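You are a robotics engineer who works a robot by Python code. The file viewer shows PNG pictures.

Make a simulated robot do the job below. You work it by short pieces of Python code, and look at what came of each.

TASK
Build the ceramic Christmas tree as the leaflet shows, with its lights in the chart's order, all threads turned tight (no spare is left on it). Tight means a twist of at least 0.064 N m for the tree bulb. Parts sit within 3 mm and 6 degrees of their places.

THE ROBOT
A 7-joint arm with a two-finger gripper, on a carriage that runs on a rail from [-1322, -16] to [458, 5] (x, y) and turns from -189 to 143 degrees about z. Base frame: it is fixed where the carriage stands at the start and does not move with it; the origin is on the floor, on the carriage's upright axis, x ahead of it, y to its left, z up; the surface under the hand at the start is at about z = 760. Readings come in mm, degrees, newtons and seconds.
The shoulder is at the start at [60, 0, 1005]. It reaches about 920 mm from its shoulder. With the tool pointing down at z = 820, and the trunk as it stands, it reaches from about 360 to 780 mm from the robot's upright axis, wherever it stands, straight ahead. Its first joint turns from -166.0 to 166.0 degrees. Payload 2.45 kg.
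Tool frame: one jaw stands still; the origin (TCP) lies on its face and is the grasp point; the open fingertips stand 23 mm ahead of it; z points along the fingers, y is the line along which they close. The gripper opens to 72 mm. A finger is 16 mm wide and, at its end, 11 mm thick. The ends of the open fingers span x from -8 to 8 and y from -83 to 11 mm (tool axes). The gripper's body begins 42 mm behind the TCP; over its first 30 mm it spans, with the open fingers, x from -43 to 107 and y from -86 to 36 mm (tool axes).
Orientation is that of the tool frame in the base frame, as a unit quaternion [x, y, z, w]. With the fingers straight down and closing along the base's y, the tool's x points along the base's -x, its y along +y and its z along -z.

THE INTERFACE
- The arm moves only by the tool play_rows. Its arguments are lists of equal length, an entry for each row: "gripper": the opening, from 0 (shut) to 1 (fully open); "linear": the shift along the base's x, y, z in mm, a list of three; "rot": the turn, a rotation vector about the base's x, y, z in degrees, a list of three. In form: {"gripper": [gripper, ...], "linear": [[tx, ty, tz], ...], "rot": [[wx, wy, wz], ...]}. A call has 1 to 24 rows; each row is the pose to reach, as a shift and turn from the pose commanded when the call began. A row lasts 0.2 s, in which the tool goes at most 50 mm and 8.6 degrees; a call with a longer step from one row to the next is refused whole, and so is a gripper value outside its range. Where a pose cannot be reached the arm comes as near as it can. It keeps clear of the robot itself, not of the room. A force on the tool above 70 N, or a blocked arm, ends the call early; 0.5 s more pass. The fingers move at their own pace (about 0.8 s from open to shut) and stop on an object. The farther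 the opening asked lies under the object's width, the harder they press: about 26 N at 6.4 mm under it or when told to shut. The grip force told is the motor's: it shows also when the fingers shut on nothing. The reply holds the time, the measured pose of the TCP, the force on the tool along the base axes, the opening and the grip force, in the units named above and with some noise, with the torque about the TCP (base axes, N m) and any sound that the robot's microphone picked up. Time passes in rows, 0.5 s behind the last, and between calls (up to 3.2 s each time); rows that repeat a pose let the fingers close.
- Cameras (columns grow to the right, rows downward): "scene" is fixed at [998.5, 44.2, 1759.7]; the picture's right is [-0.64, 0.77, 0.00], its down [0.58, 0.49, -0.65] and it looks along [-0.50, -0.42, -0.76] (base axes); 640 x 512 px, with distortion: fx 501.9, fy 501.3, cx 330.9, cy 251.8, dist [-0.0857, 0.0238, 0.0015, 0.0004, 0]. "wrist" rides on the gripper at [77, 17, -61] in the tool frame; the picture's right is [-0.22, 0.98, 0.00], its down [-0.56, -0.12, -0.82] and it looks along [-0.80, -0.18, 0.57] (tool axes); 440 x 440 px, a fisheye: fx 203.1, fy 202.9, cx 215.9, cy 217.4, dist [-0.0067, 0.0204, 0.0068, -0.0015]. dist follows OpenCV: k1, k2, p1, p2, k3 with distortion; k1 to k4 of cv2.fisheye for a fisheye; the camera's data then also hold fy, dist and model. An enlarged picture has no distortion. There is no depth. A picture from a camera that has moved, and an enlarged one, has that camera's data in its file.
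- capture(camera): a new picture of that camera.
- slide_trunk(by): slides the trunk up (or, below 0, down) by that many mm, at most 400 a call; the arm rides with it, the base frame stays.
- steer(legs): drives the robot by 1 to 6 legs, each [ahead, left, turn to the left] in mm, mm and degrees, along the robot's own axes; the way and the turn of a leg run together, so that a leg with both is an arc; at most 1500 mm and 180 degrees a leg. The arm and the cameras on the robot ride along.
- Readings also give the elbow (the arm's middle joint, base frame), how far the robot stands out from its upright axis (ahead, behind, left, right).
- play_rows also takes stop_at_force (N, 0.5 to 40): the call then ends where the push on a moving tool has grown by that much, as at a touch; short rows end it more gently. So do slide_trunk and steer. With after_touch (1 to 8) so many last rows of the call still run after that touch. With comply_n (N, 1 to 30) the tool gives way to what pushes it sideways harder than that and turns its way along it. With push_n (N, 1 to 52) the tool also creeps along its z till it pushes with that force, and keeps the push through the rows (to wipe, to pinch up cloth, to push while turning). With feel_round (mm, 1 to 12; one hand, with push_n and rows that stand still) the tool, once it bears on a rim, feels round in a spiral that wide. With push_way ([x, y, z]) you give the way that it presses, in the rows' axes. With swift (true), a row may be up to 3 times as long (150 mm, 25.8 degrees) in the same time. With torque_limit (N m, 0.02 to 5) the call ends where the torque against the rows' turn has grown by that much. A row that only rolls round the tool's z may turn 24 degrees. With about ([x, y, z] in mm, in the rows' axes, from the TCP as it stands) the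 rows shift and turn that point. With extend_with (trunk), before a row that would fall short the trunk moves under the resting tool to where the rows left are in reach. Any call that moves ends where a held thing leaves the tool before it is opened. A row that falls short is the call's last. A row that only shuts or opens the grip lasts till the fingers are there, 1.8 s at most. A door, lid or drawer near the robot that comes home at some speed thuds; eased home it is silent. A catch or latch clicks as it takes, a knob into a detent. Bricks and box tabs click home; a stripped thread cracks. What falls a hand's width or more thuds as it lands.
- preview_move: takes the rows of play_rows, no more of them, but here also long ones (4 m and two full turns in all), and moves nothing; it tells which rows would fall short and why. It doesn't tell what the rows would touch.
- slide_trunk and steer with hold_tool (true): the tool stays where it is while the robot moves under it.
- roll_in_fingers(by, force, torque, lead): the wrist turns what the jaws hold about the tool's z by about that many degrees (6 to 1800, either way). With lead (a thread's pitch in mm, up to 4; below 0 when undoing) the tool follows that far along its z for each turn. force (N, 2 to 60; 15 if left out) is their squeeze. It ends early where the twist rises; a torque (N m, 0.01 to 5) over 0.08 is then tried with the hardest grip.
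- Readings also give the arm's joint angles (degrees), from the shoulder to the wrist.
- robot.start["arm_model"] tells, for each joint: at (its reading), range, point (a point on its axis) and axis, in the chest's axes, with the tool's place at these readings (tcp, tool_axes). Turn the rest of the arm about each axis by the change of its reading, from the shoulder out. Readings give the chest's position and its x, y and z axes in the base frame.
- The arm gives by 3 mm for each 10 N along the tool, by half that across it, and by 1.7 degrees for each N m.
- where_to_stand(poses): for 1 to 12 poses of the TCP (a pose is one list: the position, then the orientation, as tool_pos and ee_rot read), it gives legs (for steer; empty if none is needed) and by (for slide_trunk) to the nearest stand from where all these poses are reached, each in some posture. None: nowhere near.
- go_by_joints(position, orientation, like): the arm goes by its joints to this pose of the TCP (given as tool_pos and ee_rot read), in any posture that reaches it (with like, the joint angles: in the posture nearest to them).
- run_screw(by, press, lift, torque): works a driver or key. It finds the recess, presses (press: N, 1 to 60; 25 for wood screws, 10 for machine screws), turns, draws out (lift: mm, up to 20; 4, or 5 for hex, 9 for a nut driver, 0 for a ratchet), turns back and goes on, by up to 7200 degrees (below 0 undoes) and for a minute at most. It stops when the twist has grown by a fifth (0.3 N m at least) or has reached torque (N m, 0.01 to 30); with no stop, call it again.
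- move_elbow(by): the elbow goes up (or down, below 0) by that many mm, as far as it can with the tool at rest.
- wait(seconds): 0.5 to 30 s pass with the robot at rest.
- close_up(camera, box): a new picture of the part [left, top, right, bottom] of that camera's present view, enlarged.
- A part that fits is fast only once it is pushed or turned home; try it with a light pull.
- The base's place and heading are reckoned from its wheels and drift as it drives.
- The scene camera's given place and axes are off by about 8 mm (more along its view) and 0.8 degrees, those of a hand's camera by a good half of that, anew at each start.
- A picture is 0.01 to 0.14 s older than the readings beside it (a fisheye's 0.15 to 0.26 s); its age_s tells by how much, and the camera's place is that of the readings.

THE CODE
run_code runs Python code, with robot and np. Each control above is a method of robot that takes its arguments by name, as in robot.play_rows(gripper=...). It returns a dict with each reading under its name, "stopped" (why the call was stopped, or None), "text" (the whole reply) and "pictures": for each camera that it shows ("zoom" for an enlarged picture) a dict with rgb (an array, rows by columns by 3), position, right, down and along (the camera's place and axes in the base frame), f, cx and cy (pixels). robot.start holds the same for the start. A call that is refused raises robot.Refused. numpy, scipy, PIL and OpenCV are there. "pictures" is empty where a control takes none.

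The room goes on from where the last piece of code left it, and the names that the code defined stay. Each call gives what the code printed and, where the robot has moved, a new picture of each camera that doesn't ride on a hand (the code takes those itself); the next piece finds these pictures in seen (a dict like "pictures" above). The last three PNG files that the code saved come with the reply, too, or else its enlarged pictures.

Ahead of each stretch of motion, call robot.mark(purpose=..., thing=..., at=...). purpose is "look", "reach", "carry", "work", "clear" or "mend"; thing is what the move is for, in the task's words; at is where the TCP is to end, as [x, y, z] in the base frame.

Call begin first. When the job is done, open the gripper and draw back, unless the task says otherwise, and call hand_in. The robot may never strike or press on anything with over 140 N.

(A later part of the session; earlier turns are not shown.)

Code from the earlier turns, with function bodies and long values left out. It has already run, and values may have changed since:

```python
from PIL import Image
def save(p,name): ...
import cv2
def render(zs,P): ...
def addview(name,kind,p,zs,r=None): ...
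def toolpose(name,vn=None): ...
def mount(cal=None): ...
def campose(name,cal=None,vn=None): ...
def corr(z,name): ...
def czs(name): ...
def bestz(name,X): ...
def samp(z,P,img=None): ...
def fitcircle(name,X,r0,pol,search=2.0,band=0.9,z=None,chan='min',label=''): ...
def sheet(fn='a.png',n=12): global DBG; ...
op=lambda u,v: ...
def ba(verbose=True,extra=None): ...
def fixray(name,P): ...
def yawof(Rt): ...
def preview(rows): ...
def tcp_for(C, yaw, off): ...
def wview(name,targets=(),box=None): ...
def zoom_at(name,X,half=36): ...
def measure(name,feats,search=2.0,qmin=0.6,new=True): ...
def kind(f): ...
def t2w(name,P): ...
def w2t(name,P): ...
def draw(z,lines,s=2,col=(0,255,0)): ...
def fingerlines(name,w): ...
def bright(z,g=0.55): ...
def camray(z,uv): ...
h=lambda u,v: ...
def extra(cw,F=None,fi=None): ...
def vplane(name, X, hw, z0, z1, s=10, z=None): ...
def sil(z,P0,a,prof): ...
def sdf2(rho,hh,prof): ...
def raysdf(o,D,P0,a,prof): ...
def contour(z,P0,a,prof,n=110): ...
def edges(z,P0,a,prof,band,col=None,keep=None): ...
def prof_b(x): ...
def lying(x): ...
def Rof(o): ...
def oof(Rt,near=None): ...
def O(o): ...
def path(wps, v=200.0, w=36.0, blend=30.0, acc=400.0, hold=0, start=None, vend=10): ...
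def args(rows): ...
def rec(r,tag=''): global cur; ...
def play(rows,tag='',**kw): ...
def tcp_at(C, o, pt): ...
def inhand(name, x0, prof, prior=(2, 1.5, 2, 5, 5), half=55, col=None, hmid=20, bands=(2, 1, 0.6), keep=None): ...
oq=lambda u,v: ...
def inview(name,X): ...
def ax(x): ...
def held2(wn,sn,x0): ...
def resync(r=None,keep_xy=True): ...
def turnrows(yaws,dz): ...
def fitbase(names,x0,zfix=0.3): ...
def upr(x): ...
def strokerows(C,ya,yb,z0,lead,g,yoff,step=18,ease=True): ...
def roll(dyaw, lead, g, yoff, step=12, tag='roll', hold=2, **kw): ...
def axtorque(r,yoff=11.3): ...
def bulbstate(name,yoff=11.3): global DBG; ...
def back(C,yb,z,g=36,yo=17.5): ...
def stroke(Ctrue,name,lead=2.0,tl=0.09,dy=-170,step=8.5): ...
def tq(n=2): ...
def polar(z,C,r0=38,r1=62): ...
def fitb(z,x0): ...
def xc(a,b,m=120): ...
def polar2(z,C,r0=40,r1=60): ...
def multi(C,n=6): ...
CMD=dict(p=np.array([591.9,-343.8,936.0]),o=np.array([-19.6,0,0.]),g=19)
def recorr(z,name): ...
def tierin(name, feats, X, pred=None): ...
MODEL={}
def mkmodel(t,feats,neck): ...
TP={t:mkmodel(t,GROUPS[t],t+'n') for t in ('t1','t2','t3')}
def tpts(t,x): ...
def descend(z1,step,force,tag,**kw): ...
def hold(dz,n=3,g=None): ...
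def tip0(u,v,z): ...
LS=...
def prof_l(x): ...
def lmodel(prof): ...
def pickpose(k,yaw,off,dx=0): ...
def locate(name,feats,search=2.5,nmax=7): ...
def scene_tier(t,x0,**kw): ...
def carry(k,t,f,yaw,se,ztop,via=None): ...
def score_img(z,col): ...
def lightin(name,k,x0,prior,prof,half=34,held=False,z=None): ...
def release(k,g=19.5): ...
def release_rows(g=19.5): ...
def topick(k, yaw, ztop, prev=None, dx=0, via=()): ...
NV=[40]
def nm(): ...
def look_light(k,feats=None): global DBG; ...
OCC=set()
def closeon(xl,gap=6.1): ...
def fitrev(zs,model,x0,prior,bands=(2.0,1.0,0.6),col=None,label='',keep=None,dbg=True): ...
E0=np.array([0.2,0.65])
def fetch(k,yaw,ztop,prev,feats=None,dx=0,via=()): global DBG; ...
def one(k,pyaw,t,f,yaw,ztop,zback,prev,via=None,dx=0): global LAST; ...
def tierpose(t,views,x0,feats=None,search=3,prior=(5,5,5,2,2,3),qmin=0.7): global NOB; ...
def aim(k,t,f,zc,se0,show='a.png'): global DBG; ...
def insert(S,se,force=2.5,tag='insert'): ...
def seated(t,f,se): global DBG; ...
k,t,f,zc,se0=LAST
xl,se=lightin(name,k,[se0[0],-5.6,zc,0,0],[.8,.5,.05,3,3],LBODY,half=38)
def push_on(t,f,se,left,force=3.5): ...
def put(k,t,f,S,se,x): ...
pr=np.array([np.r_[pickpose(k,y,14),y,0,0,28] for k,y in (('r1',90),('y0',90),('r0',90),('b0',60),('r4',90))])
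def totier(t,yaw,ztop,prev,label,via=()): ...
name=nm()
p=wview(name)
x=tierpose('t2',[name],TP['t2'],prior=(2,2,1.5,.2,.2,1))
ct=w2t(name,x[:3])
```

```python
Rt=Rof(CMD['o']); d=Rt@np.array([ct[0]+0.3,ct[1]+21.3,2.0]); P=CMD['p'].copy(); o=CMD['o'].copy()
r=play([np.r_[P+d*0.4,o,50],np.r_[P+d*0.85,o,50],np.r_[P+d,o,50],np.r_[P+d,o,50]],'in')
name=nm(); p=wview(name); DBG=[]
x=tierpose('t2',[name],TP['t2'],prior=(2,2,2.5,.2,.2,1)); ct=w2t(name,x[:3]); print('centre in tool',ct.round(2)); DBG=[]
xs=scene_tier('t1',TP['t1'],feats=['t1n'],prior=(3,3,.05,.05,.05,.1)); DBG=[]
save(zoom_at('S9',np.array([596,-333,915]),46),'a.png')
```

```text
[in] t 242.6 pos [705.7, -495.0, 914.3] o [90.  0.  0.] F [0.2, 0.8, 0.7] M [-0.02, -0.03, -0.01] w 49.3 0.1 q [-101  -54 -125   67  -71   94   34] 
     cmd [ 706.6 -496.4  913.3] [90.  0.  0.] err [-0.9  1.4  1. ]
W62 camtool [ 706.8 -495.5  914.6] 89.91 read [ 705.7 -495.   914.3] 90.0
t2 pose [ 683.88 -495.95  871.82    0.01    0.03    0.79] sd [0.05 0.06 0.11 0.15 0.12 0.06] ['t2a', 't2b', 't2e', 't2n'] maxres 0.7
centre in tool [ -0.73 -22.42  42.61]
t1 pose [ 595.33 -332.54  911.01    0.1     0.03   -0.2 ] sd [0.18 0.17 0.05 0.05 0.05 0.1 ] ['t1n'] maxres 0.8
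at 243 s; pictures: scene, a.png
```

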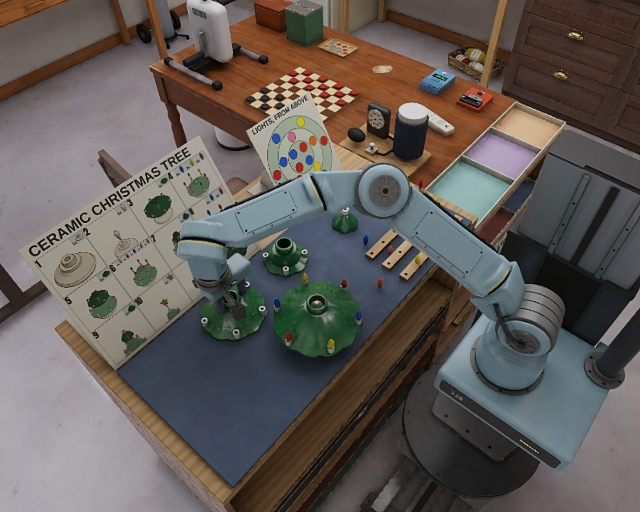

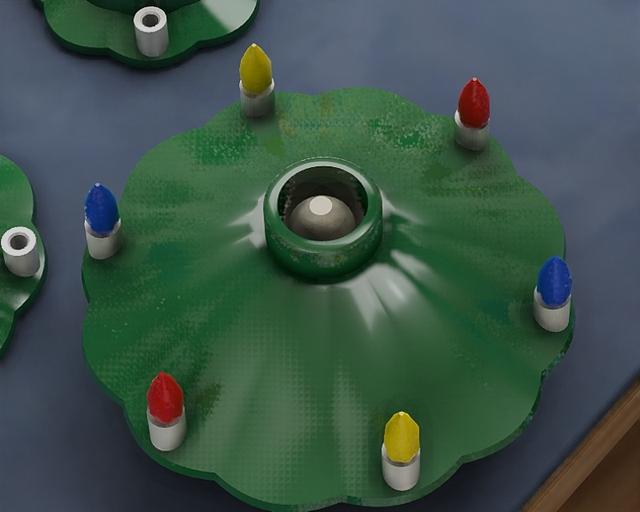

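```python
TP['t1'][:2]=xs[:2]
def griptier(t,ct):
    Rt=Rof(CMD['o']); d=Rt@np.array([ct[0]*0.7,ct[1]+20.8,ct[2]-43.8]); P=CMD['p'].copy(); o=CMD['o'].copy()
    r=play([np.r_[P+d,o,50]]+[np.r_[P+d,o,34]]*3,'grip '+t); assert 40.5<r['width']<42.5
    name=nm(); wview(name); x=tierpose(t,[name],TP[t],prior=(2,2,2,.5,.5,1.5)); c=w2t(name,x[:3]); print('centre in tool',c.round(2))
    return c,x
ct,x=griptier('t2',ct); DBG=[]
def carrytier(t,ct,x,below,label,zclear):
    yaw=CMD['o'][0]+(TP[below][5]-x[5]); b=TP[below]
    Th=tcp_at([b[0],b[1],b[2]+35.1+22.9+7],yaw,ct); P=CMD['p'].copy()
    robot.mark(purpose='carry',thing=label,at=(Th-[0,0,25]).round(1).tolist())
    u=(Th-P)[:2]; u/=np.linalg.norm(u); zt=Th[2]+16
    rows=path([(np.r_[P[:2],zclear],None,None,110),(np.r_[P[:2]+u*22,zt],None,None,120),(np.r_[Th[:2],zt],yaw,None,150),(Th,yaw,None,50)],blend=[12,16,8],hold=2)
    pv=robot.preview_move(**args(rows[np.unique(np.linspace(0,len(rows)-1,min(24,len(rows))).round().astype(int))]))['text']; print(len(rows),pv); assert 'every row' in pv
    r=play(rows,'carry '+t)
    name=nm(); p=wview(name)
    x=tierpose(t,[name],np.r_[t2w(name,ct)[0],0,0,b[5]],prior=(2,2,2,1,1,1.5)); print('centre in tool',w2t(name,x[:3]).round(2))
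    xs=scene_tier(t,x,prior=(2,2,.5,.08,.08,1))
    Image.fromarray(cv2.resize(p['rgb'],(660,660))).save('b.png'); return x,xs,name
x,xs,name=carrytier('t2',ct,x,'t1','middle tier',1004); sheet()
```

```text
[grip t2] t 243.8 pos [703.1, -496.4, 914.4] o [89.84  0.   -0.16] F [0.3, 0.6, -0.3] M [0.01, -0.11, 0.01] w 41.8 26.0 q [-101  -53 -125   68  -71   94   34] 
     > mean force: [0.03, 0.44, 0.44]
     cmd [ 705.  -496.9  914.5] [90.  0.  0.] err [-1.9  0.5 -0.1]
W63 camtool [ 704.  -496.3  915.9] 89.84 read [ 703.1 -496.4  914.4] 89.84
t2 pose [ 682.82 -496.47  871.59    0.03   -0.03    0.82] sd [0.05 0.07 0.15 0.27 0.21 0.06] ['t2a', 't2b', 't2e', 't2n'] maxres 0.6
centre in tool [ -0.13 -20.81  43.5 ]
16 every row is in reach
[carry t2] t 247.1 pos [617.1, -331.1, 1020.0] o [88.7  -0.08 -0.24] F [1.2, 0.3, -3.1] M [-0.03, -0.05, 0.0] w 41.8 25.7 q [ -77  -27 -107  101  -52   87   43] 
     > mean force: [0.15, -0.08, -3.09]
     cmd [ 616.1 -332.8 1019.5] [89.  0.  0.] err [1.  1.7 0.5]
W64 camtool [ 615.  -331.3 1020.3] 88.7 read [ 617.1 -331.1 1020. ] 88.7
t2 pose [ 595.46 -330.86  976.65    0.05   -0.05   -0.27] sd [0.05 0.07 0.18 0.34 0.26 0.06] ['t2a', 't2b', 't2e', 't2n'] maxres 0.9
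centre in tool [ -0.15 -20.77  43.44]
t2 pose [ 595.48 -331.21  976.66    0.04   -0.06   -0.26] sd [0.24 0.24 0.46 0.08 0.08 0.12] ['t2a', 't2b', 't2e'] maxres 0.3
at 247 s; pictures: scene, b.png, a.png
```

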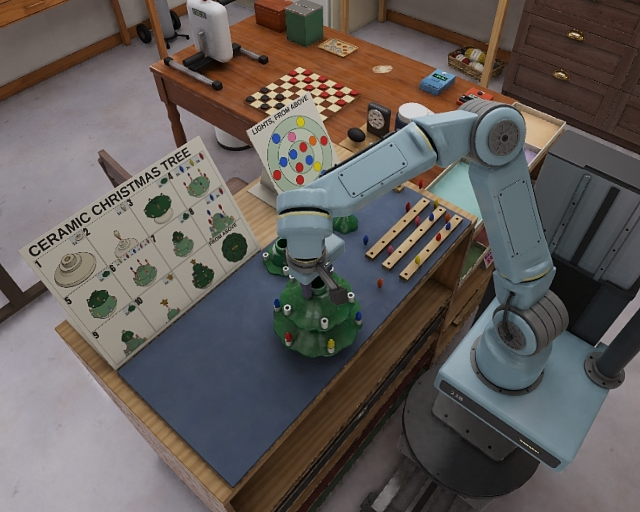

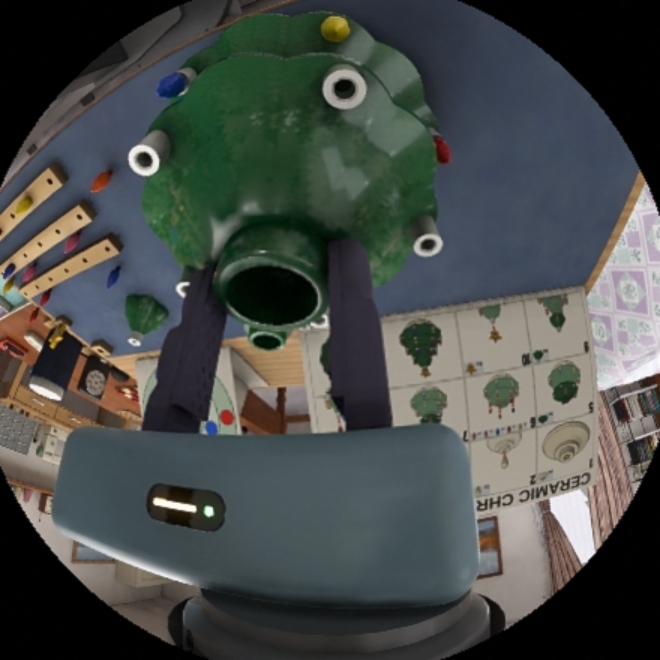

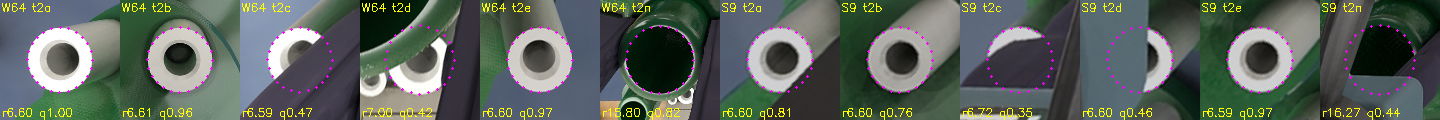

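```python
def seattier(t,below,xs,ct,force=7):
    b=TP[below]; P=CMD['p'].copy(); P[:2]+=(b[:2]-xs[:2])*0.9; drop=xs[2]-(b[2]+40)
    zs=list(P[2]-np.array([2,4.5,7,9]))+list(P[2]-np.arange(12,drop+4.5,3.5))+[P[2]-drop-4.5]
    r=play([np.r_[P[:2],z,CMD['o'],CMD['g']] for z in zs],'seat '+t,stop_at_force=force)
    if r['stopped']: CMD['p'][2]=r['tool_pos'][2]-0.5
    name=nm(); wview(name)
    x=tierpose(t,[name],np.r_[t2w(name,ct)[0],0,0,b[5]],prior=(2,2,2,1,1,1.5)); x2=scene_tier(t,x,prior=(2,2,1,.08,.08,1))
    print('   above the lower tier by',round(x[2]-b[2],1),round(x2[2]-b[2],1)); return x2
xs=seattier('t2','t1',xs,ct); DBG=[]
save(zoom_at('S9',np.array([596,-333,935]),46),'a.png')
```

```text
[seat t2] t 249.7 pos [616.8, -333.6, 997.1] o [88.7   0.   -0.16] F [-0.6, -0.1, -3.1] M [0.01, -0.03, -0.01] w 41.8 25.5 q [ -78  -28 -108  103  -52   83   46] STOP: stopped in row 11: the force on the tool changed by as much as was asked; the commanded pose now lies on the row's line, as far along as the tool got
     > stopped in row 11: the force on the tool changed by as much as was asked; the commanded pose now lies on the row's line, as far along as the tool got
     cmd [ 616.  -334.   989.4] [89.  0.  0.] err [0.8 0.4 7.7]
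W65 camtool [ 616.2 -332.3  996.2] 88.82 read [ 616.8 -333.6  997.1] 88.7
t2 pose [ 595.78 -332.62  953.27   -0.03    0.1    -0.19] sd [0.05 0.07 0.17 0.33 0.25 0.06] ['t2a', 't2b', 't2e', 't2n'] maxres 0.9
t2 pose [ 595.64 -332.97  953.18   -0.02    0.1    -0.26] sd [0.36 0.34 0.73 0.08 0.08 0.1 ] ['t2a', 't2b', 't2e'] maxres 0.4
   above the lower tier by 42.3 42.2
at 250 s; pictures: scene, a.png
```

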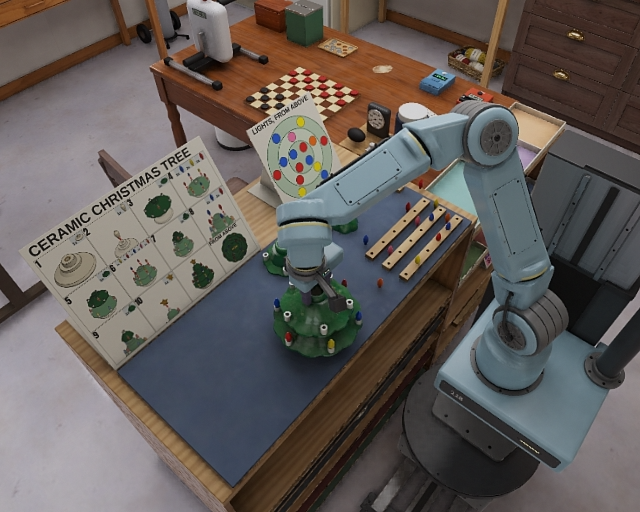

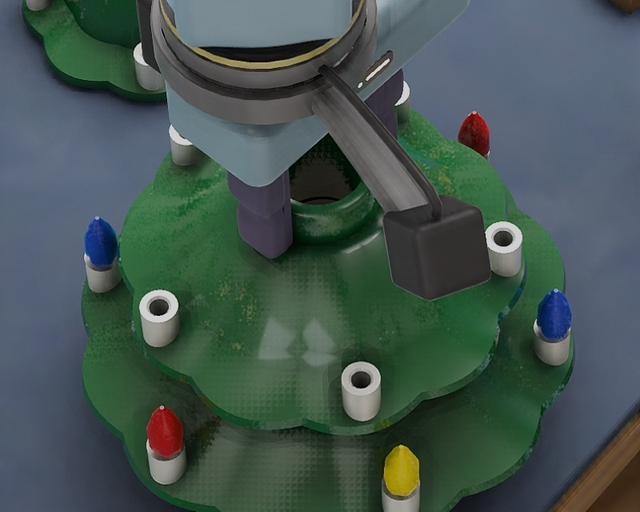

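```python
robot.mark(purpose='work',thing='middle tier',at=CMD['p'].round(1).tolist())
r=play(hold(-1.5,1)+hold(-3.2,3),'press')
xs=scene_tier('t2',xs,prior=(1,1,1,.3,.3,1)); DBG=[]
def lettier(label):
    P=CMD['p'].copy(); P[2]=cur['tool_pos'][2]-0.3; o=CMD['o'].copy(); ty=Rof(o)[:,1]
    robot.mark(purpose='clear',thing=label,at=(P+ty*4+[0,0,25]).round(1).tolist())
    play([np.r_[P,o,34],np.r_[P,o,52],np.r_[P+ty*1.5+[0,0,0.5],o,52],np.r_[P+ty*4+[0,0,4],o,52]],'let go')
lettier('middle tier')
def topick(k,yaw,ztop,prev=None,dx=0,via=()):
    if prev is not None:
        P=CMD['p'].copy()
        robot.mark(purpose='clear',thing=prev,at=(P+[0,0,28]).round(1).tolist())
        play(release_rows(),'let go')
    P=CMD['p'].copy(); y0=CMD['o'][0]; T=pickpose(k,yaw,14,dx)
    robot.mark(purpose='reach',thing=LS[k][0]+' light',at=pickpose(k,yaw,6,dx).round(1).tolist())
    d=T[:2]-P[:2]; L=np.linalg.norm(d); u=d/L; zt=max(ztop,P[2]+42)
    mid=np.r_[P[:2]+u*min(L*0.7,max(35,(P[0]-480)/max(0.3,-u[0]))),zt]
    wps=[(np.r_[P[:2],zt],y0,None,110),(mid,y0+(yaw-y0)*0.5,None)]+[(v,y0+(yaw-y0)*0.7,28) for v in via]+[(T+[0,0,62],yaw,28),(T+[0,0,26],yaw,None,75),(T,yaw,None,45)]
    rows=path(wps,blend=[15,45]+[40]*len(via)+[24,5],hold=2)
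    pv=robot.preview_move(**args(rows[np.unique(np.linspace(0,len(rows)-1,min(24,len(rows))).round().astype(int))]))['text']; assert 'every row' in pv,pv
    return play(rows,'to '+k)
zc,se0=fetch('p1',90,1030,None,dx=1.5)
TP['t2']=scene_tier('t2',np.r_[xs[:2],953.0,0,0,xs[5]],prior=(2,2,.3,.3,.3,2)); sheet('b.png')
```

```text
[press] t 250.6 pos [615.8, -332.2, 996.3] o [88.79 -0.08 -0.08] F [0.5, -0.2, 5.9] M [0.01, 0.04, -0.02] w 41.8 25.6 q [ -78  -28 -108  103  -52   83   46] 
     > mean force: [0.1, -0.42, 5.7]
     cmd [ 616.  -334.   993.4] [89.  0.  0.] err [-0.2  1.8  2.9]
t2 pose [ 595.22 -332.39  953.02   -0.01    0.08   -0.21] sd [0.34 0.33 0.69 0.24 0.23 0.15] ['t2a', 't2b', 't2e'] maxres 0.2
[let go] t 251.9 pos [619.2, -334.4, 999.8] o [88.79 -0.08 -0.08] F [0.0, -0.2, -0.7] M [0.01, -0.03, 0.0] w 51.5 0.1 q [ -79  -28 -108  102  -53   84   46] 
     cmd [ 620.  -334.1 1000. ] [89.  0.  0.] err [-0.8 -0.3 -0.2]
[to p1] t 255.6 pos [350.7, -337.2, 885.6] o [89.84  0.08 -0.08] F [-0.1, 0.1, 0.5] M [0.01, 0.0, 0.03] w 27.5 0.2 q [ -31  -29 -102  132  -54   57   30] 
     > mean force: [-0.19, -0.02, -0.28]
     cmd [ 350.5 -338.   885. ] [90.  0.  0.] err [0.2 0.8 0.6]
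W66 camtool [ 350.9 -337.   885.1] 89.84 read [ 350.7 -337.2  885.6] 89.84
locate W66 [-0.91  0.12 -0.87  0.01 -0.01  0.01] ['h05', 'h15', 'h14', 'h25', 'h24'] maxres 0.8 tcp [ 349.87 -336.97  884.46] err [-0.59  1.02 -0.49]
   map says [  0.42 -13.46  19.47]
p1 in tool [  0.82 -13.38  19.5   -0.34  -0.3 ] stem end [  0.73 -13.47  35.8 ] 0.12 73
[close] t 257.0 pos [343.0, -338.5, 884.6] o [89.84 -0.08 -0.08] F [0.1, 0.5, -0.4] M [0.0, -0.01, 0.01] w 11.4 15.2 q [ -30  -29 -102  131  -54   57   29] 
     > mean force: [0.21, 0.21, -0.33]
     cmd [ 343.1 -338.7  885. ] [90.  0.  0.] err [-0.1  0.2 -0.4]
W67 camtool [ 341.9 -338.3  884.9] 89.7 read [ 343.  -338.5  884.6] 89.84
locate W67 [ 0.44  0.49  0.27  0.   -0.01  0.01] ['h05', 'h15', 'h14', 'h25'] maxres 0.6 tcp [ 342.88 -337.9   885.03] err [-0.27  0.77  0.07]
   map says [ 1.4  -6.47 20.06]
p1 in tool [ 1.64 -5.53 20.06 -0.21 -0.31] stem end [ 1.58 -5.62 36.36] 0.11 47
t2 pose [ 595.25 -332.38  952.95    0.05    0.03   -0.14] sd [0.15 0.14 0.28 0.11 0.11 0.06] ['t2a', 't2b', 't2c', 't2d', 't2e', 't2n'] maxres 1.2
at 257 s; pictures: scene, c.png, b.png
```

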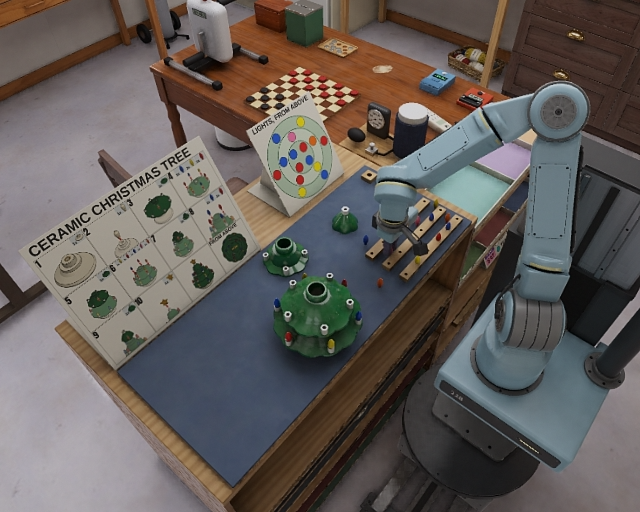

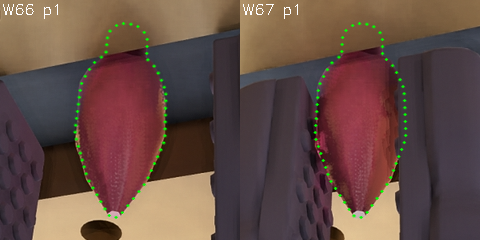

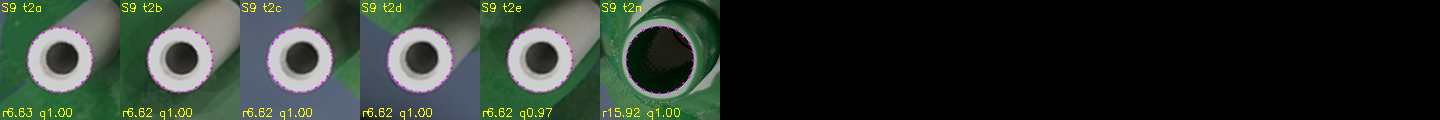

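```python
def carry(k,t,f,yaw,se,ztop,via=None):
    S=tpts(t,TP[t])[f]; T=tcp_at(S+[0,0,5],yaw,se)-np.r_[E0,0.3]; P=CMD['p'].copy()
    robot.mark(purpose='carry',thing=LS[k][0]+' light',at=(T-[0,0,14.3]).round(1).tolist())
    d=T[:2]-P[:2]; u=d/np.linalg.norm(d); y0=CMD['o'][0]
    zt=max(ztop,T[2]+22)
    wps=[(P+[0,0,16],y0,None,60),(np.r_[P[:2]+u*10,P[2]+55],y0+(yaw-y0)*0.05,None,140)]
    if via is None: via=[np.r_[P[:2]+u*np.clip((465-P[0])/u[0],20,np.linalg.norm(d)-50),zt]]
    for i,v in enumerate(via): wps.append((v,y0+(yaw-y0)*(0.3+0.6*(i+1)/(len(via)+1)),None))
    wps+=[(np.r_[T[:2],zt],yaw,None),(T,yaw,None,55)]
    rows=path(wps,blend=[5,20]+[40]*len(via)+[min(25,(zt-T[2])*0.5)],hold=2)
    pv=robot.preview_move(**args(rows[np.unique(np.linspace(0,len(rows)-1,min(24,len(rows))).round().astype(int))]))['text']; assert 'every row' in pv,pv
    return play(rows,'carry '+k)
def finish(k,t,f,yaw,ztop,zc,se0,via=None):
    global LAST
    r=carry(k,t,f,yaw,se0,ztop,via=via); assert not r['stopped']
    LAST=(k,t,f,zc,se0)
    xl,se,S,x=aim(k,t,f,zc,se0)
    put(k,t,f,S,se,x)
finish('p1','t2','t2d',90,1018,zc,se0)
```

```text
[carry p1] t 260.1 pos [599.6, -397.9, 993.7] o [89.84 -0.16 -0.  ] F [0.8, -0.2, 0.2] M [0.0, 0.0, -0.02] w 11.4 15.9 q [ -79  -34 -112   95  -58   87   38] 
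     > mean force: [-0.07, -0.13, -0.05]
     cmd [ 600.5 -398.5  993.9] [90.  0.  0.] err [-0.9  0.6 -0.2]
W68 camtool [ 600.3 -398.4  994.3] 89.69 read [ 599.6 -397.9  993.7] 89.84
p1 in tool [ 1.48 -5.57 20.06 -1.42 -0.52] stem end [ 1.08 -5.71 36.35] 0.08 62
t2 pose [ 594.65 -332.63  953.33   -0.03    0.03   -0.17] sd [0.08 0.06 0.12 0.12 0.1  0.06] ['t2c', 't2d', 't2e', 't2n'] maxres 0.4
socket in tool [ 1.6  -5.57 40.61] offset [0.52 0.14 4.26]
   arm error now [0.09 0.61] adj [-0.01 -0.03 -0.  ]
[insert] t 262.2 pos [600.9, -398.2, 979.9] o [89.84  0.    0.  ] F [0.6, 0.5, 2.4] M [0.02, -0.04, 0.0] w 11.4 16.3 q [ -79  -35 -112   97  -58   85   40] 
     cmd [ 600.6 -398.   979.3] [90.  0.  0.] err [ 0.3 -0.2  0.6]
   went down about 14.0 of 13.6
W69 camtool [ 599.8 -396.1  980.3] 89.79 read [ 600.9 -398.2  979.9] 89.84
t2 pose [ 595.62 -332.    953.27    0.12    0.04   -0.38] sd [0.09 0.06 0.11 0.13 0.09 0.06] ['t2c', 't2e', 't2n'] maxres 0.8
socket in tool [ 1.21 -5.16 26.95] stem depth 9.4
at 262 s; pictures: scene, a.png, b.png
```

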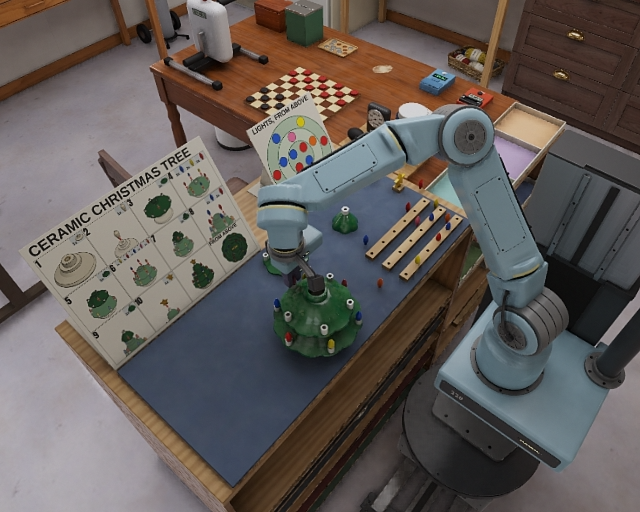

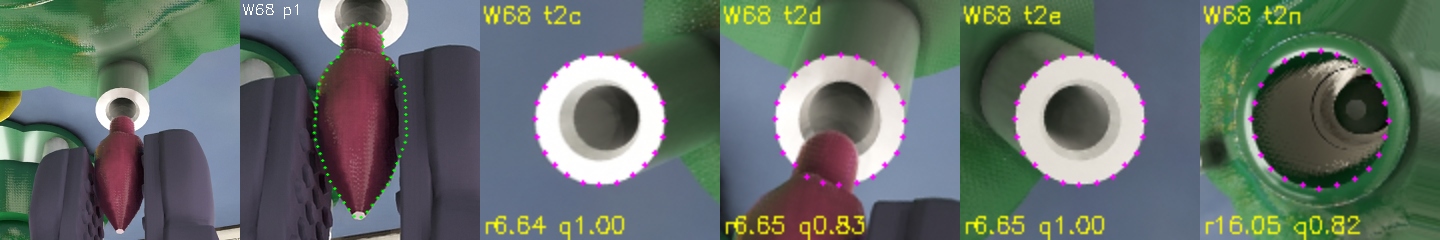

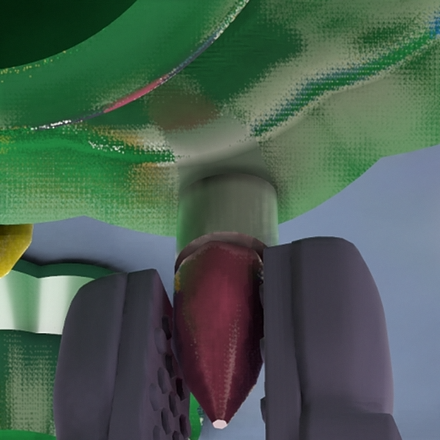

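```python
def side(name,C,hw=80,z0=835,z1=925,s=5):
    p=corr(VIEWS[name]['pic'],name); zs=czs(name)
    d=C[:2]-p['position'][:2]; d/=np.linalg.norm(d); t=np.array([d[1],-d[0],0])
    A,B=np.meshgrid(np.arange(-hw,hw,1/s),np.arange(z1,z0,-1/s)); P=np.r_[C[:2],0]+A[...,None]*t+B[...,None]*np.array([0,0,1.])
    im=render(zs,P); base=samp(p,P).astype(np.uint8); m=im.sum(2)==0; im[m]=base[m]
    im=(255*(im/255.)**0.7).astype(np.uint8)
    for zz in range(848,z1,10): cv2.line(im,(0,(z1-zz)*s),(im.shape[1],(z1-zz)*s),(255,255,0),1); cv2.putText(im,str(zz-848),(2,(z1-zz)*s-2),0,.4,(255,255,0),1)
    for a in range(-70,71,10): cv2.line(im,((a+hw)*s,0),((a+hw)*s,im.shape[0]),(255,0,0) if a==0 else (0,200,255),1)
    return im
c2=np.array([684,-496.1,0]); c3=np.array([504.5,-513.2,0])
Image.fromarray(np.vstack([np.hstack([side('W1',c2),side('W23',c2)]),np.hstack([side('W41',c3),side('W28',c3)])])).save('a.png')
```

```text
at 262 s; pictures: a.png
```

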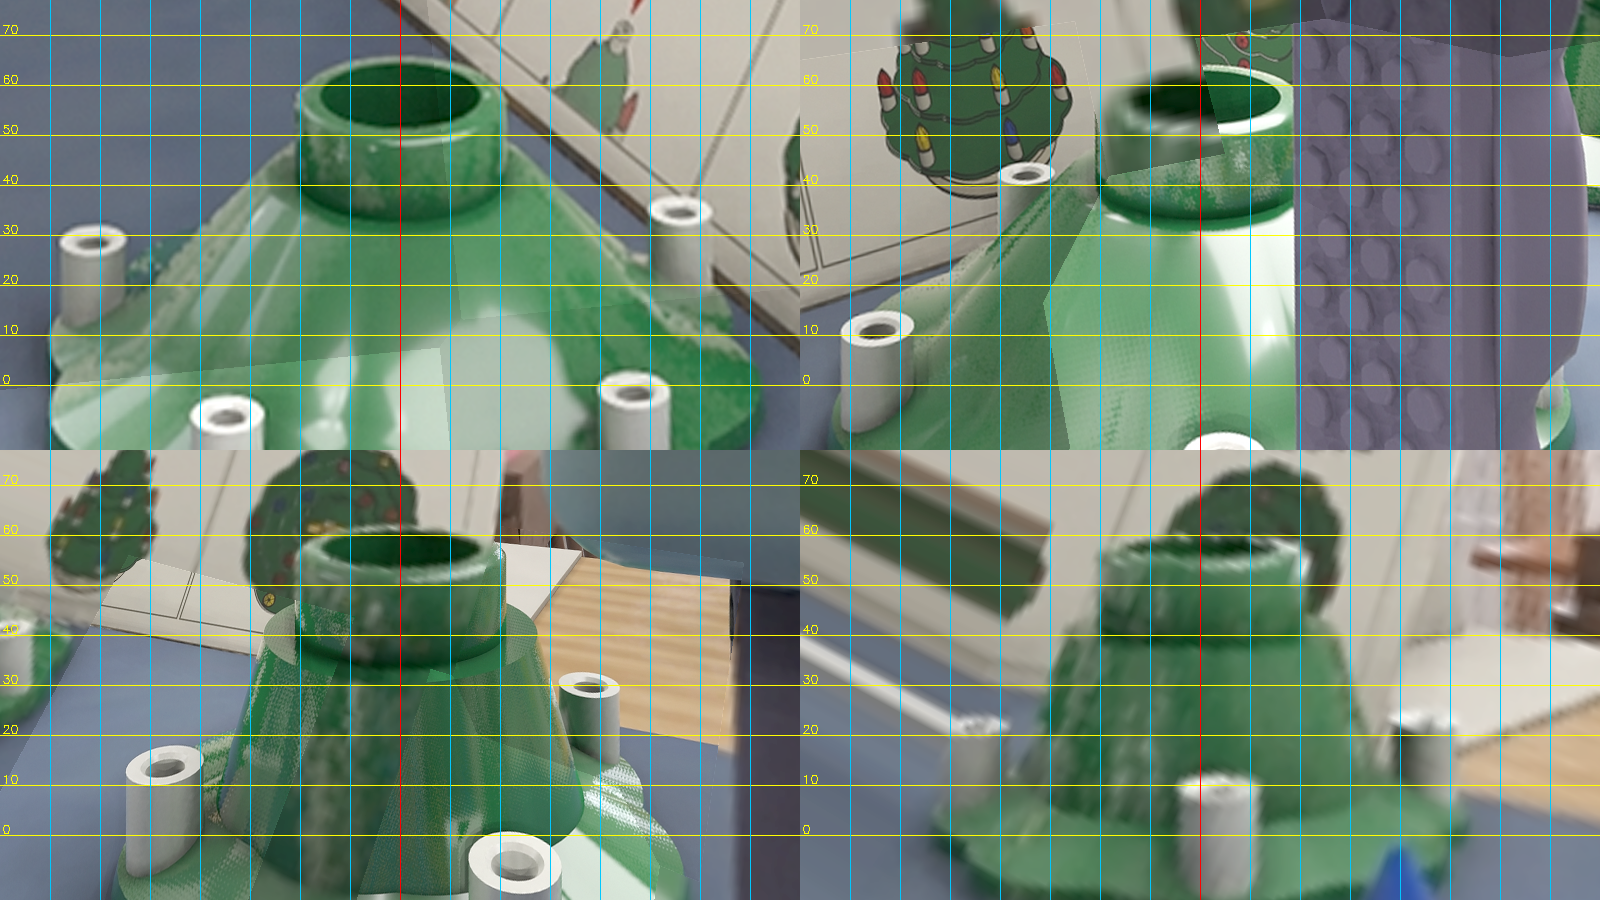

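```python
def one(k,pyaw,t,f,yaw,ztop,zback,prev,via=None,dx=0):
    zc,se0=fetch(k,pyaw,zback,prev,dx=dx)
    finish(k,t,f,yaw,ztop,zc,se0,via=via)
one('b2',105,'t2','t2e',135,1034,1022,'pink light')
```

```text
[let go] t 263.4 pos [604.1, -398.5, 979.7] o [89.84  0.    0.  ] F [0.1, 1.0, -0.2] M [0.0, 0.03, 0.02] w 19.3 0.0 q [ -80  -35 -112   96  -58   85   40] 
     cmd [ 603.8 -398.   980.8] [90.  0.  0.] err [ 0.3 -0.5 -1.1]
[to b2] t 266.9 pos [360.7, -396.5, 884.3] o [104.79   0.02   0.16] F [-0.1, 0.2, 0.1] M [-0.05, -0.01, -0.01] w 28.3 0.1 q [ -42  -34 -110  121  -58   63   14] 
     > mean force: [0.07, -0.26, -0.02]
     cmd [ 360.6 -396.7  884.5] [105.   0.   0.] err [ 0.1  0.2 -0.2]
W70 camtool [ 361.3 -396.1  884.9] 104.79 read [ 360.7 -396.5  884.3] 104.79
locate W70 [ 0.13  0.83 -0.91  0.01  0.01  0.04] ['h15', 'h14', 'h25', 'h24', 't3a'] maxres 0.2 tcp [ 361.14 -395.47  883.69] err [ 0.52  1.2  -0.82]
   map says [ -1.07 -14.78  19.2 ]
b2 in tool [ -1.14 -14.79  19.21  -0.3    0.03] stem end [ -1.23 -14.78  35.51] 0.06 101
[close] t 268.8 pos [352.3, -400.7, 883.5] o [104.95   0.18   0.14] F [-0.5, -0.4, 0.0] M [0.02, 0.02, 0.0] w 11.4 17.3 q [ -42  -34 -112  120  -57   62   11] 
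     > mean force: [-0.09, 0.25, 0.24]
     cmd [ 352.5 -399.8  884.5] [105.   0.   0.] err [-0.2 -0.9 -1. ]
W71 camtool [ 352.1 -399.2  884.3] 104.78 read [ 352.3 -400.7  883.5] 104.95
locate W71 [ 0.16  0.4   0.32 -0.04 -0.08 -0.01] ['h25', 'h24', 't3a', 't3b'] maxres 0.4 tcp [ 352.36 -399.54  884.24] err [-0.09  0.23 -0.26]
   map says [ 0.6  -5.26 19.75]
b2 in tool [ 0.41 -5.73 19.74 -0.35  0.21] stem end [ 0.31 -5.67 36.04] 0.05 57
[carry b2] t 272.4 pos [659.4, -347.8, 993.5] o [134.72   0.21   0.09] F [0.0, -0.7, -0.7] M [0.0, 0.04, 0.03] w 11.4 17.3 q [ -87  -35 -109   96  -61   89    4] 
     > mean force: [-0.08, 0.07, -0.54]
     cmd [ 660.  -349.1  993.6] [135.   0.   0.] err [-0.6  1.3 -0.1]
W72 camtool [ 659.3 -347.3  992.2] 134.57 read [ 659.4 -347.8  993.5] 134.72
b2 in tool [ 0.21 -5.7  19.75 -0.8   0.33] stem end [-0.02 -5.6  36.05] 0.09 66
t2 pose [ 595.66 -331.52  953.03   -0.02    0.06   -1.28] sd [0.06 0.07 0.12 0.12 0.09 0.07] ['t2b', 't2c', 't2e', 't2n'] maxres 0.4
socket in tool [-1.43 -5.91 39.9 ] offset [-1.42 -0.31  3.86]
   arm error now [-0.65  1.95] adj [0.44 0.07 0.  ]
[insert] t 274.2 pos [659.7, -349.1, 988.0] o [134.82   0.11   0.04] F [-0.2, 0.0, 0.1] M [0.01, -0.01, -0.02] w 11.4 17.5 q [ -87  -36 -109   96  -61   88    4] STOP: stopped in row 6: the force on the tool changed by as much as was asked; the commanded pose now lies on the row's line, as far along as the tool got
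     > stopped in row 6: the force on the tool changed by as much as was asked; the commanded pose now lies on the row's line, as far along as the tool got
     cmd [ 660.5 -350.   979.4] [135.   0.   0.] err [-0.8  0.9  8.6]
   went down about 5.6 of 13.2
W73 camtool [ 661.8 -348.4  986. ] 134.71 read [ 659.7 -349.1  988. ] 134.82
t2 pose [ 595.41 -331.25  953.11    0.05   -0.01   -1.07] sd [0.12 0.11 0.18 0.14 0.15 0.15] ['t2b', 't2n'] maxres 0.2
socket in tool [ 1.02 -5.84 33.89] stem depth 2.2
[push on] t 275.3 pos [661.2, -349.4, 980.8] o [134.82   0.     0.  ] F [0.7, -0.7, 2.2] M [-0.05, 0.03, -0.01] w 11.4 17.8 q [ -87  -36 -109   97  -61   87    6] 
     cmd [ 660.5 -350.   979.5] [135.   0.   0.] err [0.7 0.6 1.3]
W74 camtool [ 659.8 -350.1  978.8] 134.72 read [ 661.2 -349.4  980.8] 134.82
t2 pose [ 595.29 -332.45  952.48    0.03    0.02   -1.03] sd [0.12 0.11 0.17 0.14 0.15 0.15] ['t2b', 't2n'] maxres 0.4
socket in tool [ 0.85 -5.9  27.36] stem depth 8.7
at 275 s; pictures: scene, c.png, a.png, b.png
```

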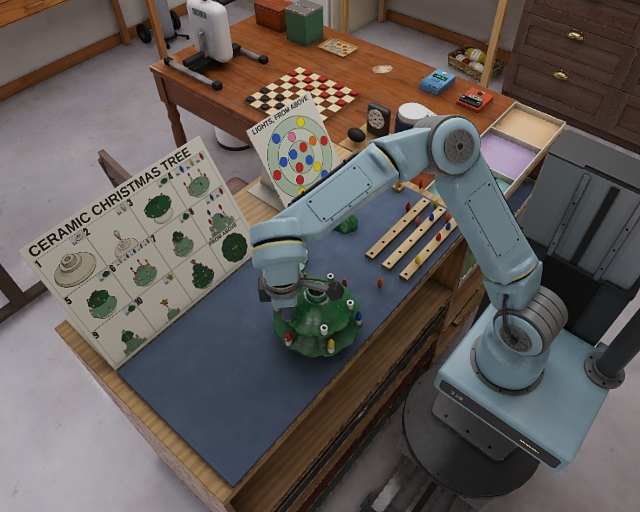

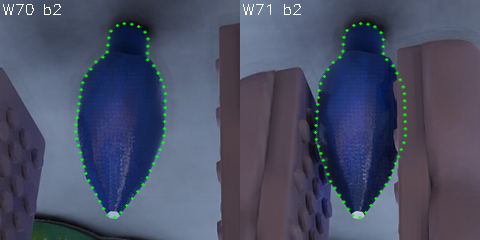

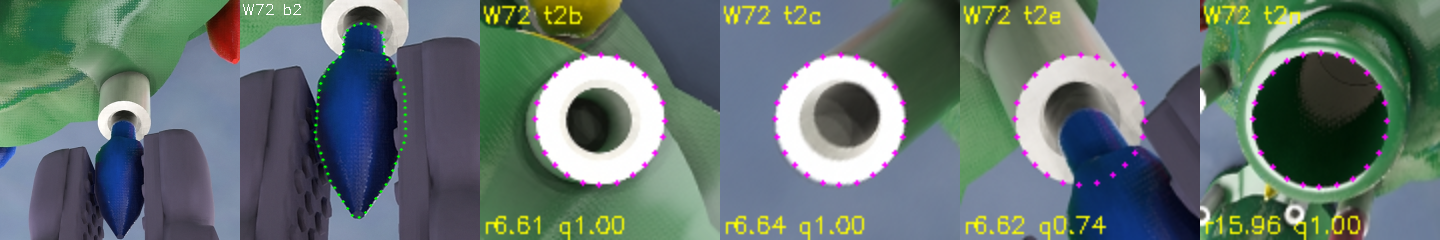

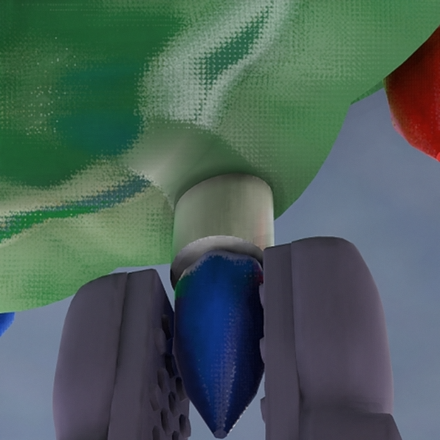

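```python
XB=np.array([0.4,0,0])
def finish(k,t,f,yaw,ztop,zc,se0,via=None):
    global LAST
    r=carry(k,t,f,yaw,se0+XB,ztop,via=via); assert not r['stopped']
    LAST=(k,t,f,zc,se0)
    xl,se,S,x=aim(k,t,f,zc,se0)
    put(k,t,f,S,se+XB,x)
def one(k,pyaw,t,f,yaw,ztop,zback,prev,via=None,dx=0):
    global DBG
    zc,se0=fetch(k,pyaw,zback,prev,dx=dx)
    x=scene_tier(t,TP[t],feats=[g for g in MODEL[t] if g not in OCC],prior=(1.5,1.5,.1,.1,.1,2)); DBG=[]
    assert np.abs(x[:2]-TP[t][:2]).max()<2.5 and abs(x[5]-TP['t1'][5])<4,'tier moved'
    TP[t]=x
    finish(k,t,f,yaw,ztop,zc,se0,via=via)
one('o1',75,'t2','t2c',45,1015,1026,'blue light')
```

```text
[let go] t 276.5 pos [661.9, -345.3, 979.7] o [134.82   0.     0.  ] F [-0.1, 0.1, 0.1] M [0.02, 0.01, 0.03] w 19.2 0.2 q [ -87  -36 -109   97  -61   87    6] 
     cmd [ 662.8 -347.7  981. ] [135.   0.   0.] err [-0.9  2.4 -1.3]
[to o1] t 280.4 pos [441.7, -300.8, 885.6] o [74.89 -0.14 -0.18] F [-0.1, -0.2, 0.1] M [0.0, -0.01, 0.0] w 28.4 0.0 q [ -50  -19 -110  135  -41   49   53] 
     > mean force: [0.07, 0.22, 0.23]
     cmd [ 440.2 -302.3  884.8] [75.  0.  0.] err [1.5 1.5 0.8]
W75 camtool [ 442.1 -301.2  885.6] 74.81 read [ 441.7 -300.8  885.6] 74.89
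locate W75 [-0.37  0.14 -0.57  0.01 -0.01 -0.02] ['h05', 'h25', 'h14'] maxres 0.4 tcp [ 441.51 -300.85  885.  ] err [1.32 1.48 0.24]
   map says [ -1.76 -14.94  20.21]
o1 in tool [ -1.36 -14.68  20.26  -0.03  -0.06] stem end [ -1.37 -14.69  36.56] 0.06 105
[close] t 281.9 pos [432.0, -301.1, 884.2] o [74.89 -0.14 -0.18] F [-0.5, 0.3, -0.6] M [-0.01, -0.01, -0.02] w 11.4 17.0 q [ -48  -19 -110  135  -40   48   51] 
     > mean force: [0.07, 0.18, -0.29]
     cmd [ 431.5 -301.1  884.8] [75.  0.  0.] err [ 0.5 -0.  -0.6]
W76 camtool [ 432.1 -300.5  883.7] 74.82 read [ 432.  -301.1  884.2] 74.89
locate W76 [-0.22  0.52  0.2  -0.    0.01 -0.01] ['h05', 'h15', 'h14', 'h24'] maxres 0.4 tcp [ 431.8  -300.26  884.13] err [ 0.29  0.79 -0.63]
   map says [ 0.24 -5.41 19.36]
o1 in tool [ 0.63 -5.53 19.36 -0.17  0.64] stem end [ 0.58 -5.35 35.66] 0.07 55
t2 pose [ 595.29 -331.6   952.95    0.05    0.04   -0.99] sd [0.09 0.08 0.1  0.09 0.08 0.07] ['t2a', 't2b', 't2c', 't2n'] maxres 0.5
[carry o1] t 284.4 pos [537.1, -354.3, 992.6] o [45.03  0.26  0.02] F [-1.3, 0.4, -0.1] M [-0.02, -0.04, 0.04] w 11.4 17.0 q [ -66  -21 -112  109  -43   76   76] 
     > mean force: [0.1, 0.16, -0.61]
     cmd [ 537.  -355.4  993.3] [45.  0.  0.] err [ 0.1  1.1 -0.7]
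W77 camtool [ 534.7 -352.5  993.2] 44.85 read [ 537.1 -354.3  992.6] 45.03
o1 in tool [ 0.53 -5.61 19.36 -1.03  0.37] stem end [ 0.23 -5.51 35.66] 0.08 64
t2 pose [ 595.35 -330.62  953.24    0.03    0.05   -0.94] sd [0.09 0.1  0.19 0.11 0.12 0.1 ] ['t2a', 't2c', 't2n'] maxres 0.4
socket in tool [ 1.55 -3.99 39.63] offset [1.32 1.52 3.97]
   arm error now [-1.22  1.12] adj [-0.16 -0.35 -0.  ]
[insert] t 286.4 pos [536.9, -355.0, 979.3] o [45.03  0.26  0.02] F [-0.5, -1.3, -0.9] M [0.02, -0.01, -0.01] w 11.4 16.8 q [ -67  -22 -113  110  -43   74   78] 
     cmd [ 538.4 -355.7  979. ] [45.  0.  0.] err [-1.5  0.7  0.3]
   went down about 14.0 of 13.3
W78 camtool [ 538.  -355.8  980.4] 44.94 read [ 536.9 -355.   979.3] 45.03
t2 pose [ 595.35 -332.07  952.81    0.03    0.02   -0.89] sd [0.15 0.12 0.21 0.13 0.14 0.17] ['t2a', 't2n'] maxres 0.2
socket in tool [ 0.89 -5.47 27.03] stem depth 8.6
at 286 s; pictures: scene, c.png, a.png, b.png
```

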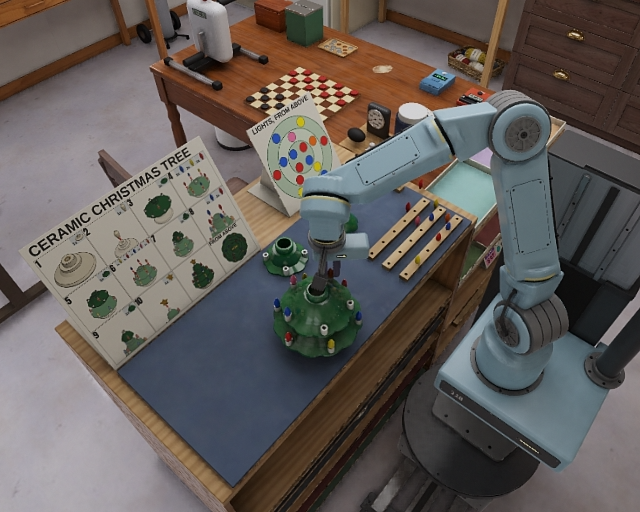

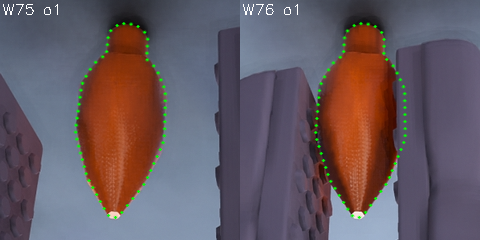

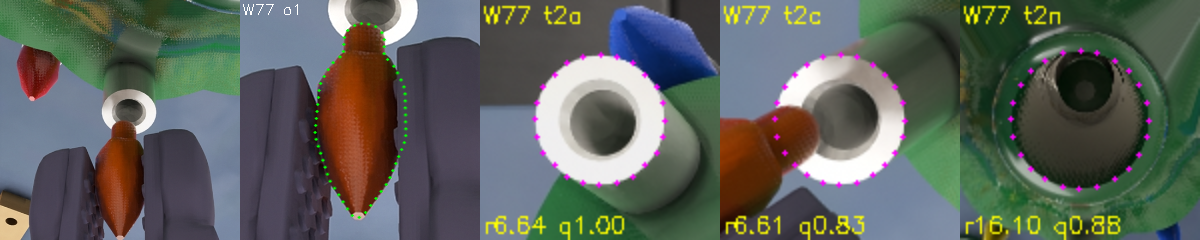

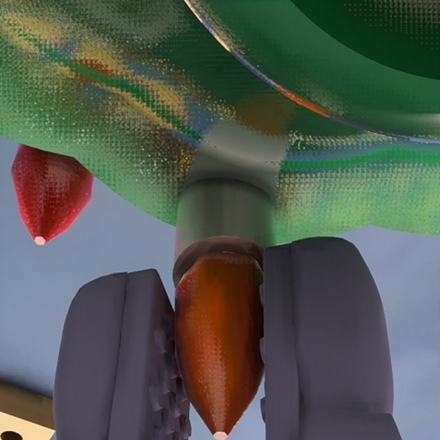

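```python
one('r0',80,'t2','t2b',72,1032,1020,'orange light')
```

```text
[let go] t 287.5 pos [539.6, -356.7, 980.4] o [45.03  0.15  0.06] F [0.5, 0.1, 0.2] M [-0.02, -0.01, 0.01] w 19.2 0.1 q [ -68  -22 -113  110  -44   75   78] 
     cmd [ 540.7 -358.   980.5] [45.  0.  0.] err [-1.1  1.3 -0.1]
[to r0] t 291.4 pos [247.6, -272.8, 887.1] o [79.61  0.18 -0.15] F [0.2, -1.0, -1.2] M [0.0, 0.03, -0.01] w 28.4 0.1 q [ -21   -7 -125  140  -21   43   -7] 
     > mean force: [-0.1, 0.16, -0.21]
     cmd [ 245.4 -274.4  886.8] [80.  0.  0.] err [2.2 1.6 0.3]
W79 camtool [ 246.5 -274.2  886.6] 79.56 read [ 247.6 -272.8  887.1] 79.61
locate W79 [ 0.31 -0.04 -0.26 -0.   -0.02  0.02] ['h05', 'h14', 'h15', 'h00'] maxres 0.3 tcp [ 247.36 -273.57  886.61] err [ 1.95  0.84 -0.19]
   map says [ -1.34 -15.84  19.75]
r0 in tool [ -1.47 -15.64  19.73   0.18  -0.35] stem end [ -1.42 -15.74  36.03] 0.12 98
[close] t 293.2 pos [236.1, -274.4, 886.6] o [80.1  -0.34  0.13] F [-0.2, 0.2, 0.9] M [0.03, 0.08, 0.01] w 11.3 17.6 q [ -20   -8 -125  139  -22   43   -8] 
     > mean force: [0.36, 0.09, 0.66]
     cmd [ 235.7 -273.9  886.8] [80.  0.  0.] err [ 0.4 -0.5 -0.2]
W80 camtool [ 236.7 -274.   886.5] 80.08 read [ 236.1 -274.4  886.6] 80.1
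locate W80 [ 0.23  0.45  0.59 -0.01 -0.02 -0.01] ['h14', 'h00', 'h15', 'h10'] maxres 0.4 tcp [ 236.62 -273.75  887.11] err [0.91 0.18 0.31]
   map says [ 0.95 -5.2  20.32]
r0 in tool [ 0.67 -5.57 20.32 -0.78  1.16] stem end [ 0.45 -5.24 36.61] 0.12 57
t2 pose [ 595.28 -331.6   952.94    0.05    0.04   -1.  ] sd [0.12 0.09 0.1  0.1  0.09 0.11] ['t2a', 't2b', 't2n'] maxres 0.4
[carry r0] t 297.2 pos [638.3, -283.1, 993.3] o [72.02 -0.09  0.07] F [0.9, 0.1, 0.1] M [0.0, -0.02, 0.01] w 11.3 17.2 q [-16  39 -90 108  13  91  -4] 
     > mean force: [-0.09, 0.06, -0.31]
     cmd [ 638.3 -283.6  994.3] [72.  0.  0.] err [ 0.   0.5 -1. ]
W81 camtool [ 636.9 -283.   994.6] 72.08 read [ 638.3 -283.1  993.3] 72.02
r0 in tool [ 0.54 -5.49 20.32 -0.99  0.14] stem end [ 0.25 -5.45 36.62] 0.08 61
t2 pose [ 594.77 -332.35  952.79    0.06    0.04   -1.01] sd [0.35 0.21 0.3  0.15 0.14 0.19] ['t2a', 't2b'] maxres 0.3
socket in tool [ 0.39 -4.69 41.14] offset [0.13 0.76 4.52]
   arm error now [-0.15  1.33] adj [ 0.16 -0.16 -0.  ]
[insert] t 299.3 pos [638.6, -283.4, 980.7] o [72.02 -0.09  0.07] F [-0.1, 0.3, 1.7] M [0.01, -0.02, -0.03] w 11.3 17.5 q [-15  40 -90 109  16  90  -6] 
     cmd [ 638.8 -283.9  979.4] [72.  0.  0.] err [-0.2  0.5  1.3]
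   went down about 13.6 of 13.8
W82 camtool [ 638.6 -283.4  979.3] 72.06 read [ 638.6 -283.4  980.7] 72.02
t2 pose [ 595.36 -331.63  953.02    0.06    0.04   -1.02] sd [0.61 0.39 0.38 0.15 0.15 0.59] ['t2a'] maxres 0.3
socket in tool [ 1.26 -5.42 26.96] stem depth 9.7
at 299 s; pictures: scene, c.png, a.png, b.png
```

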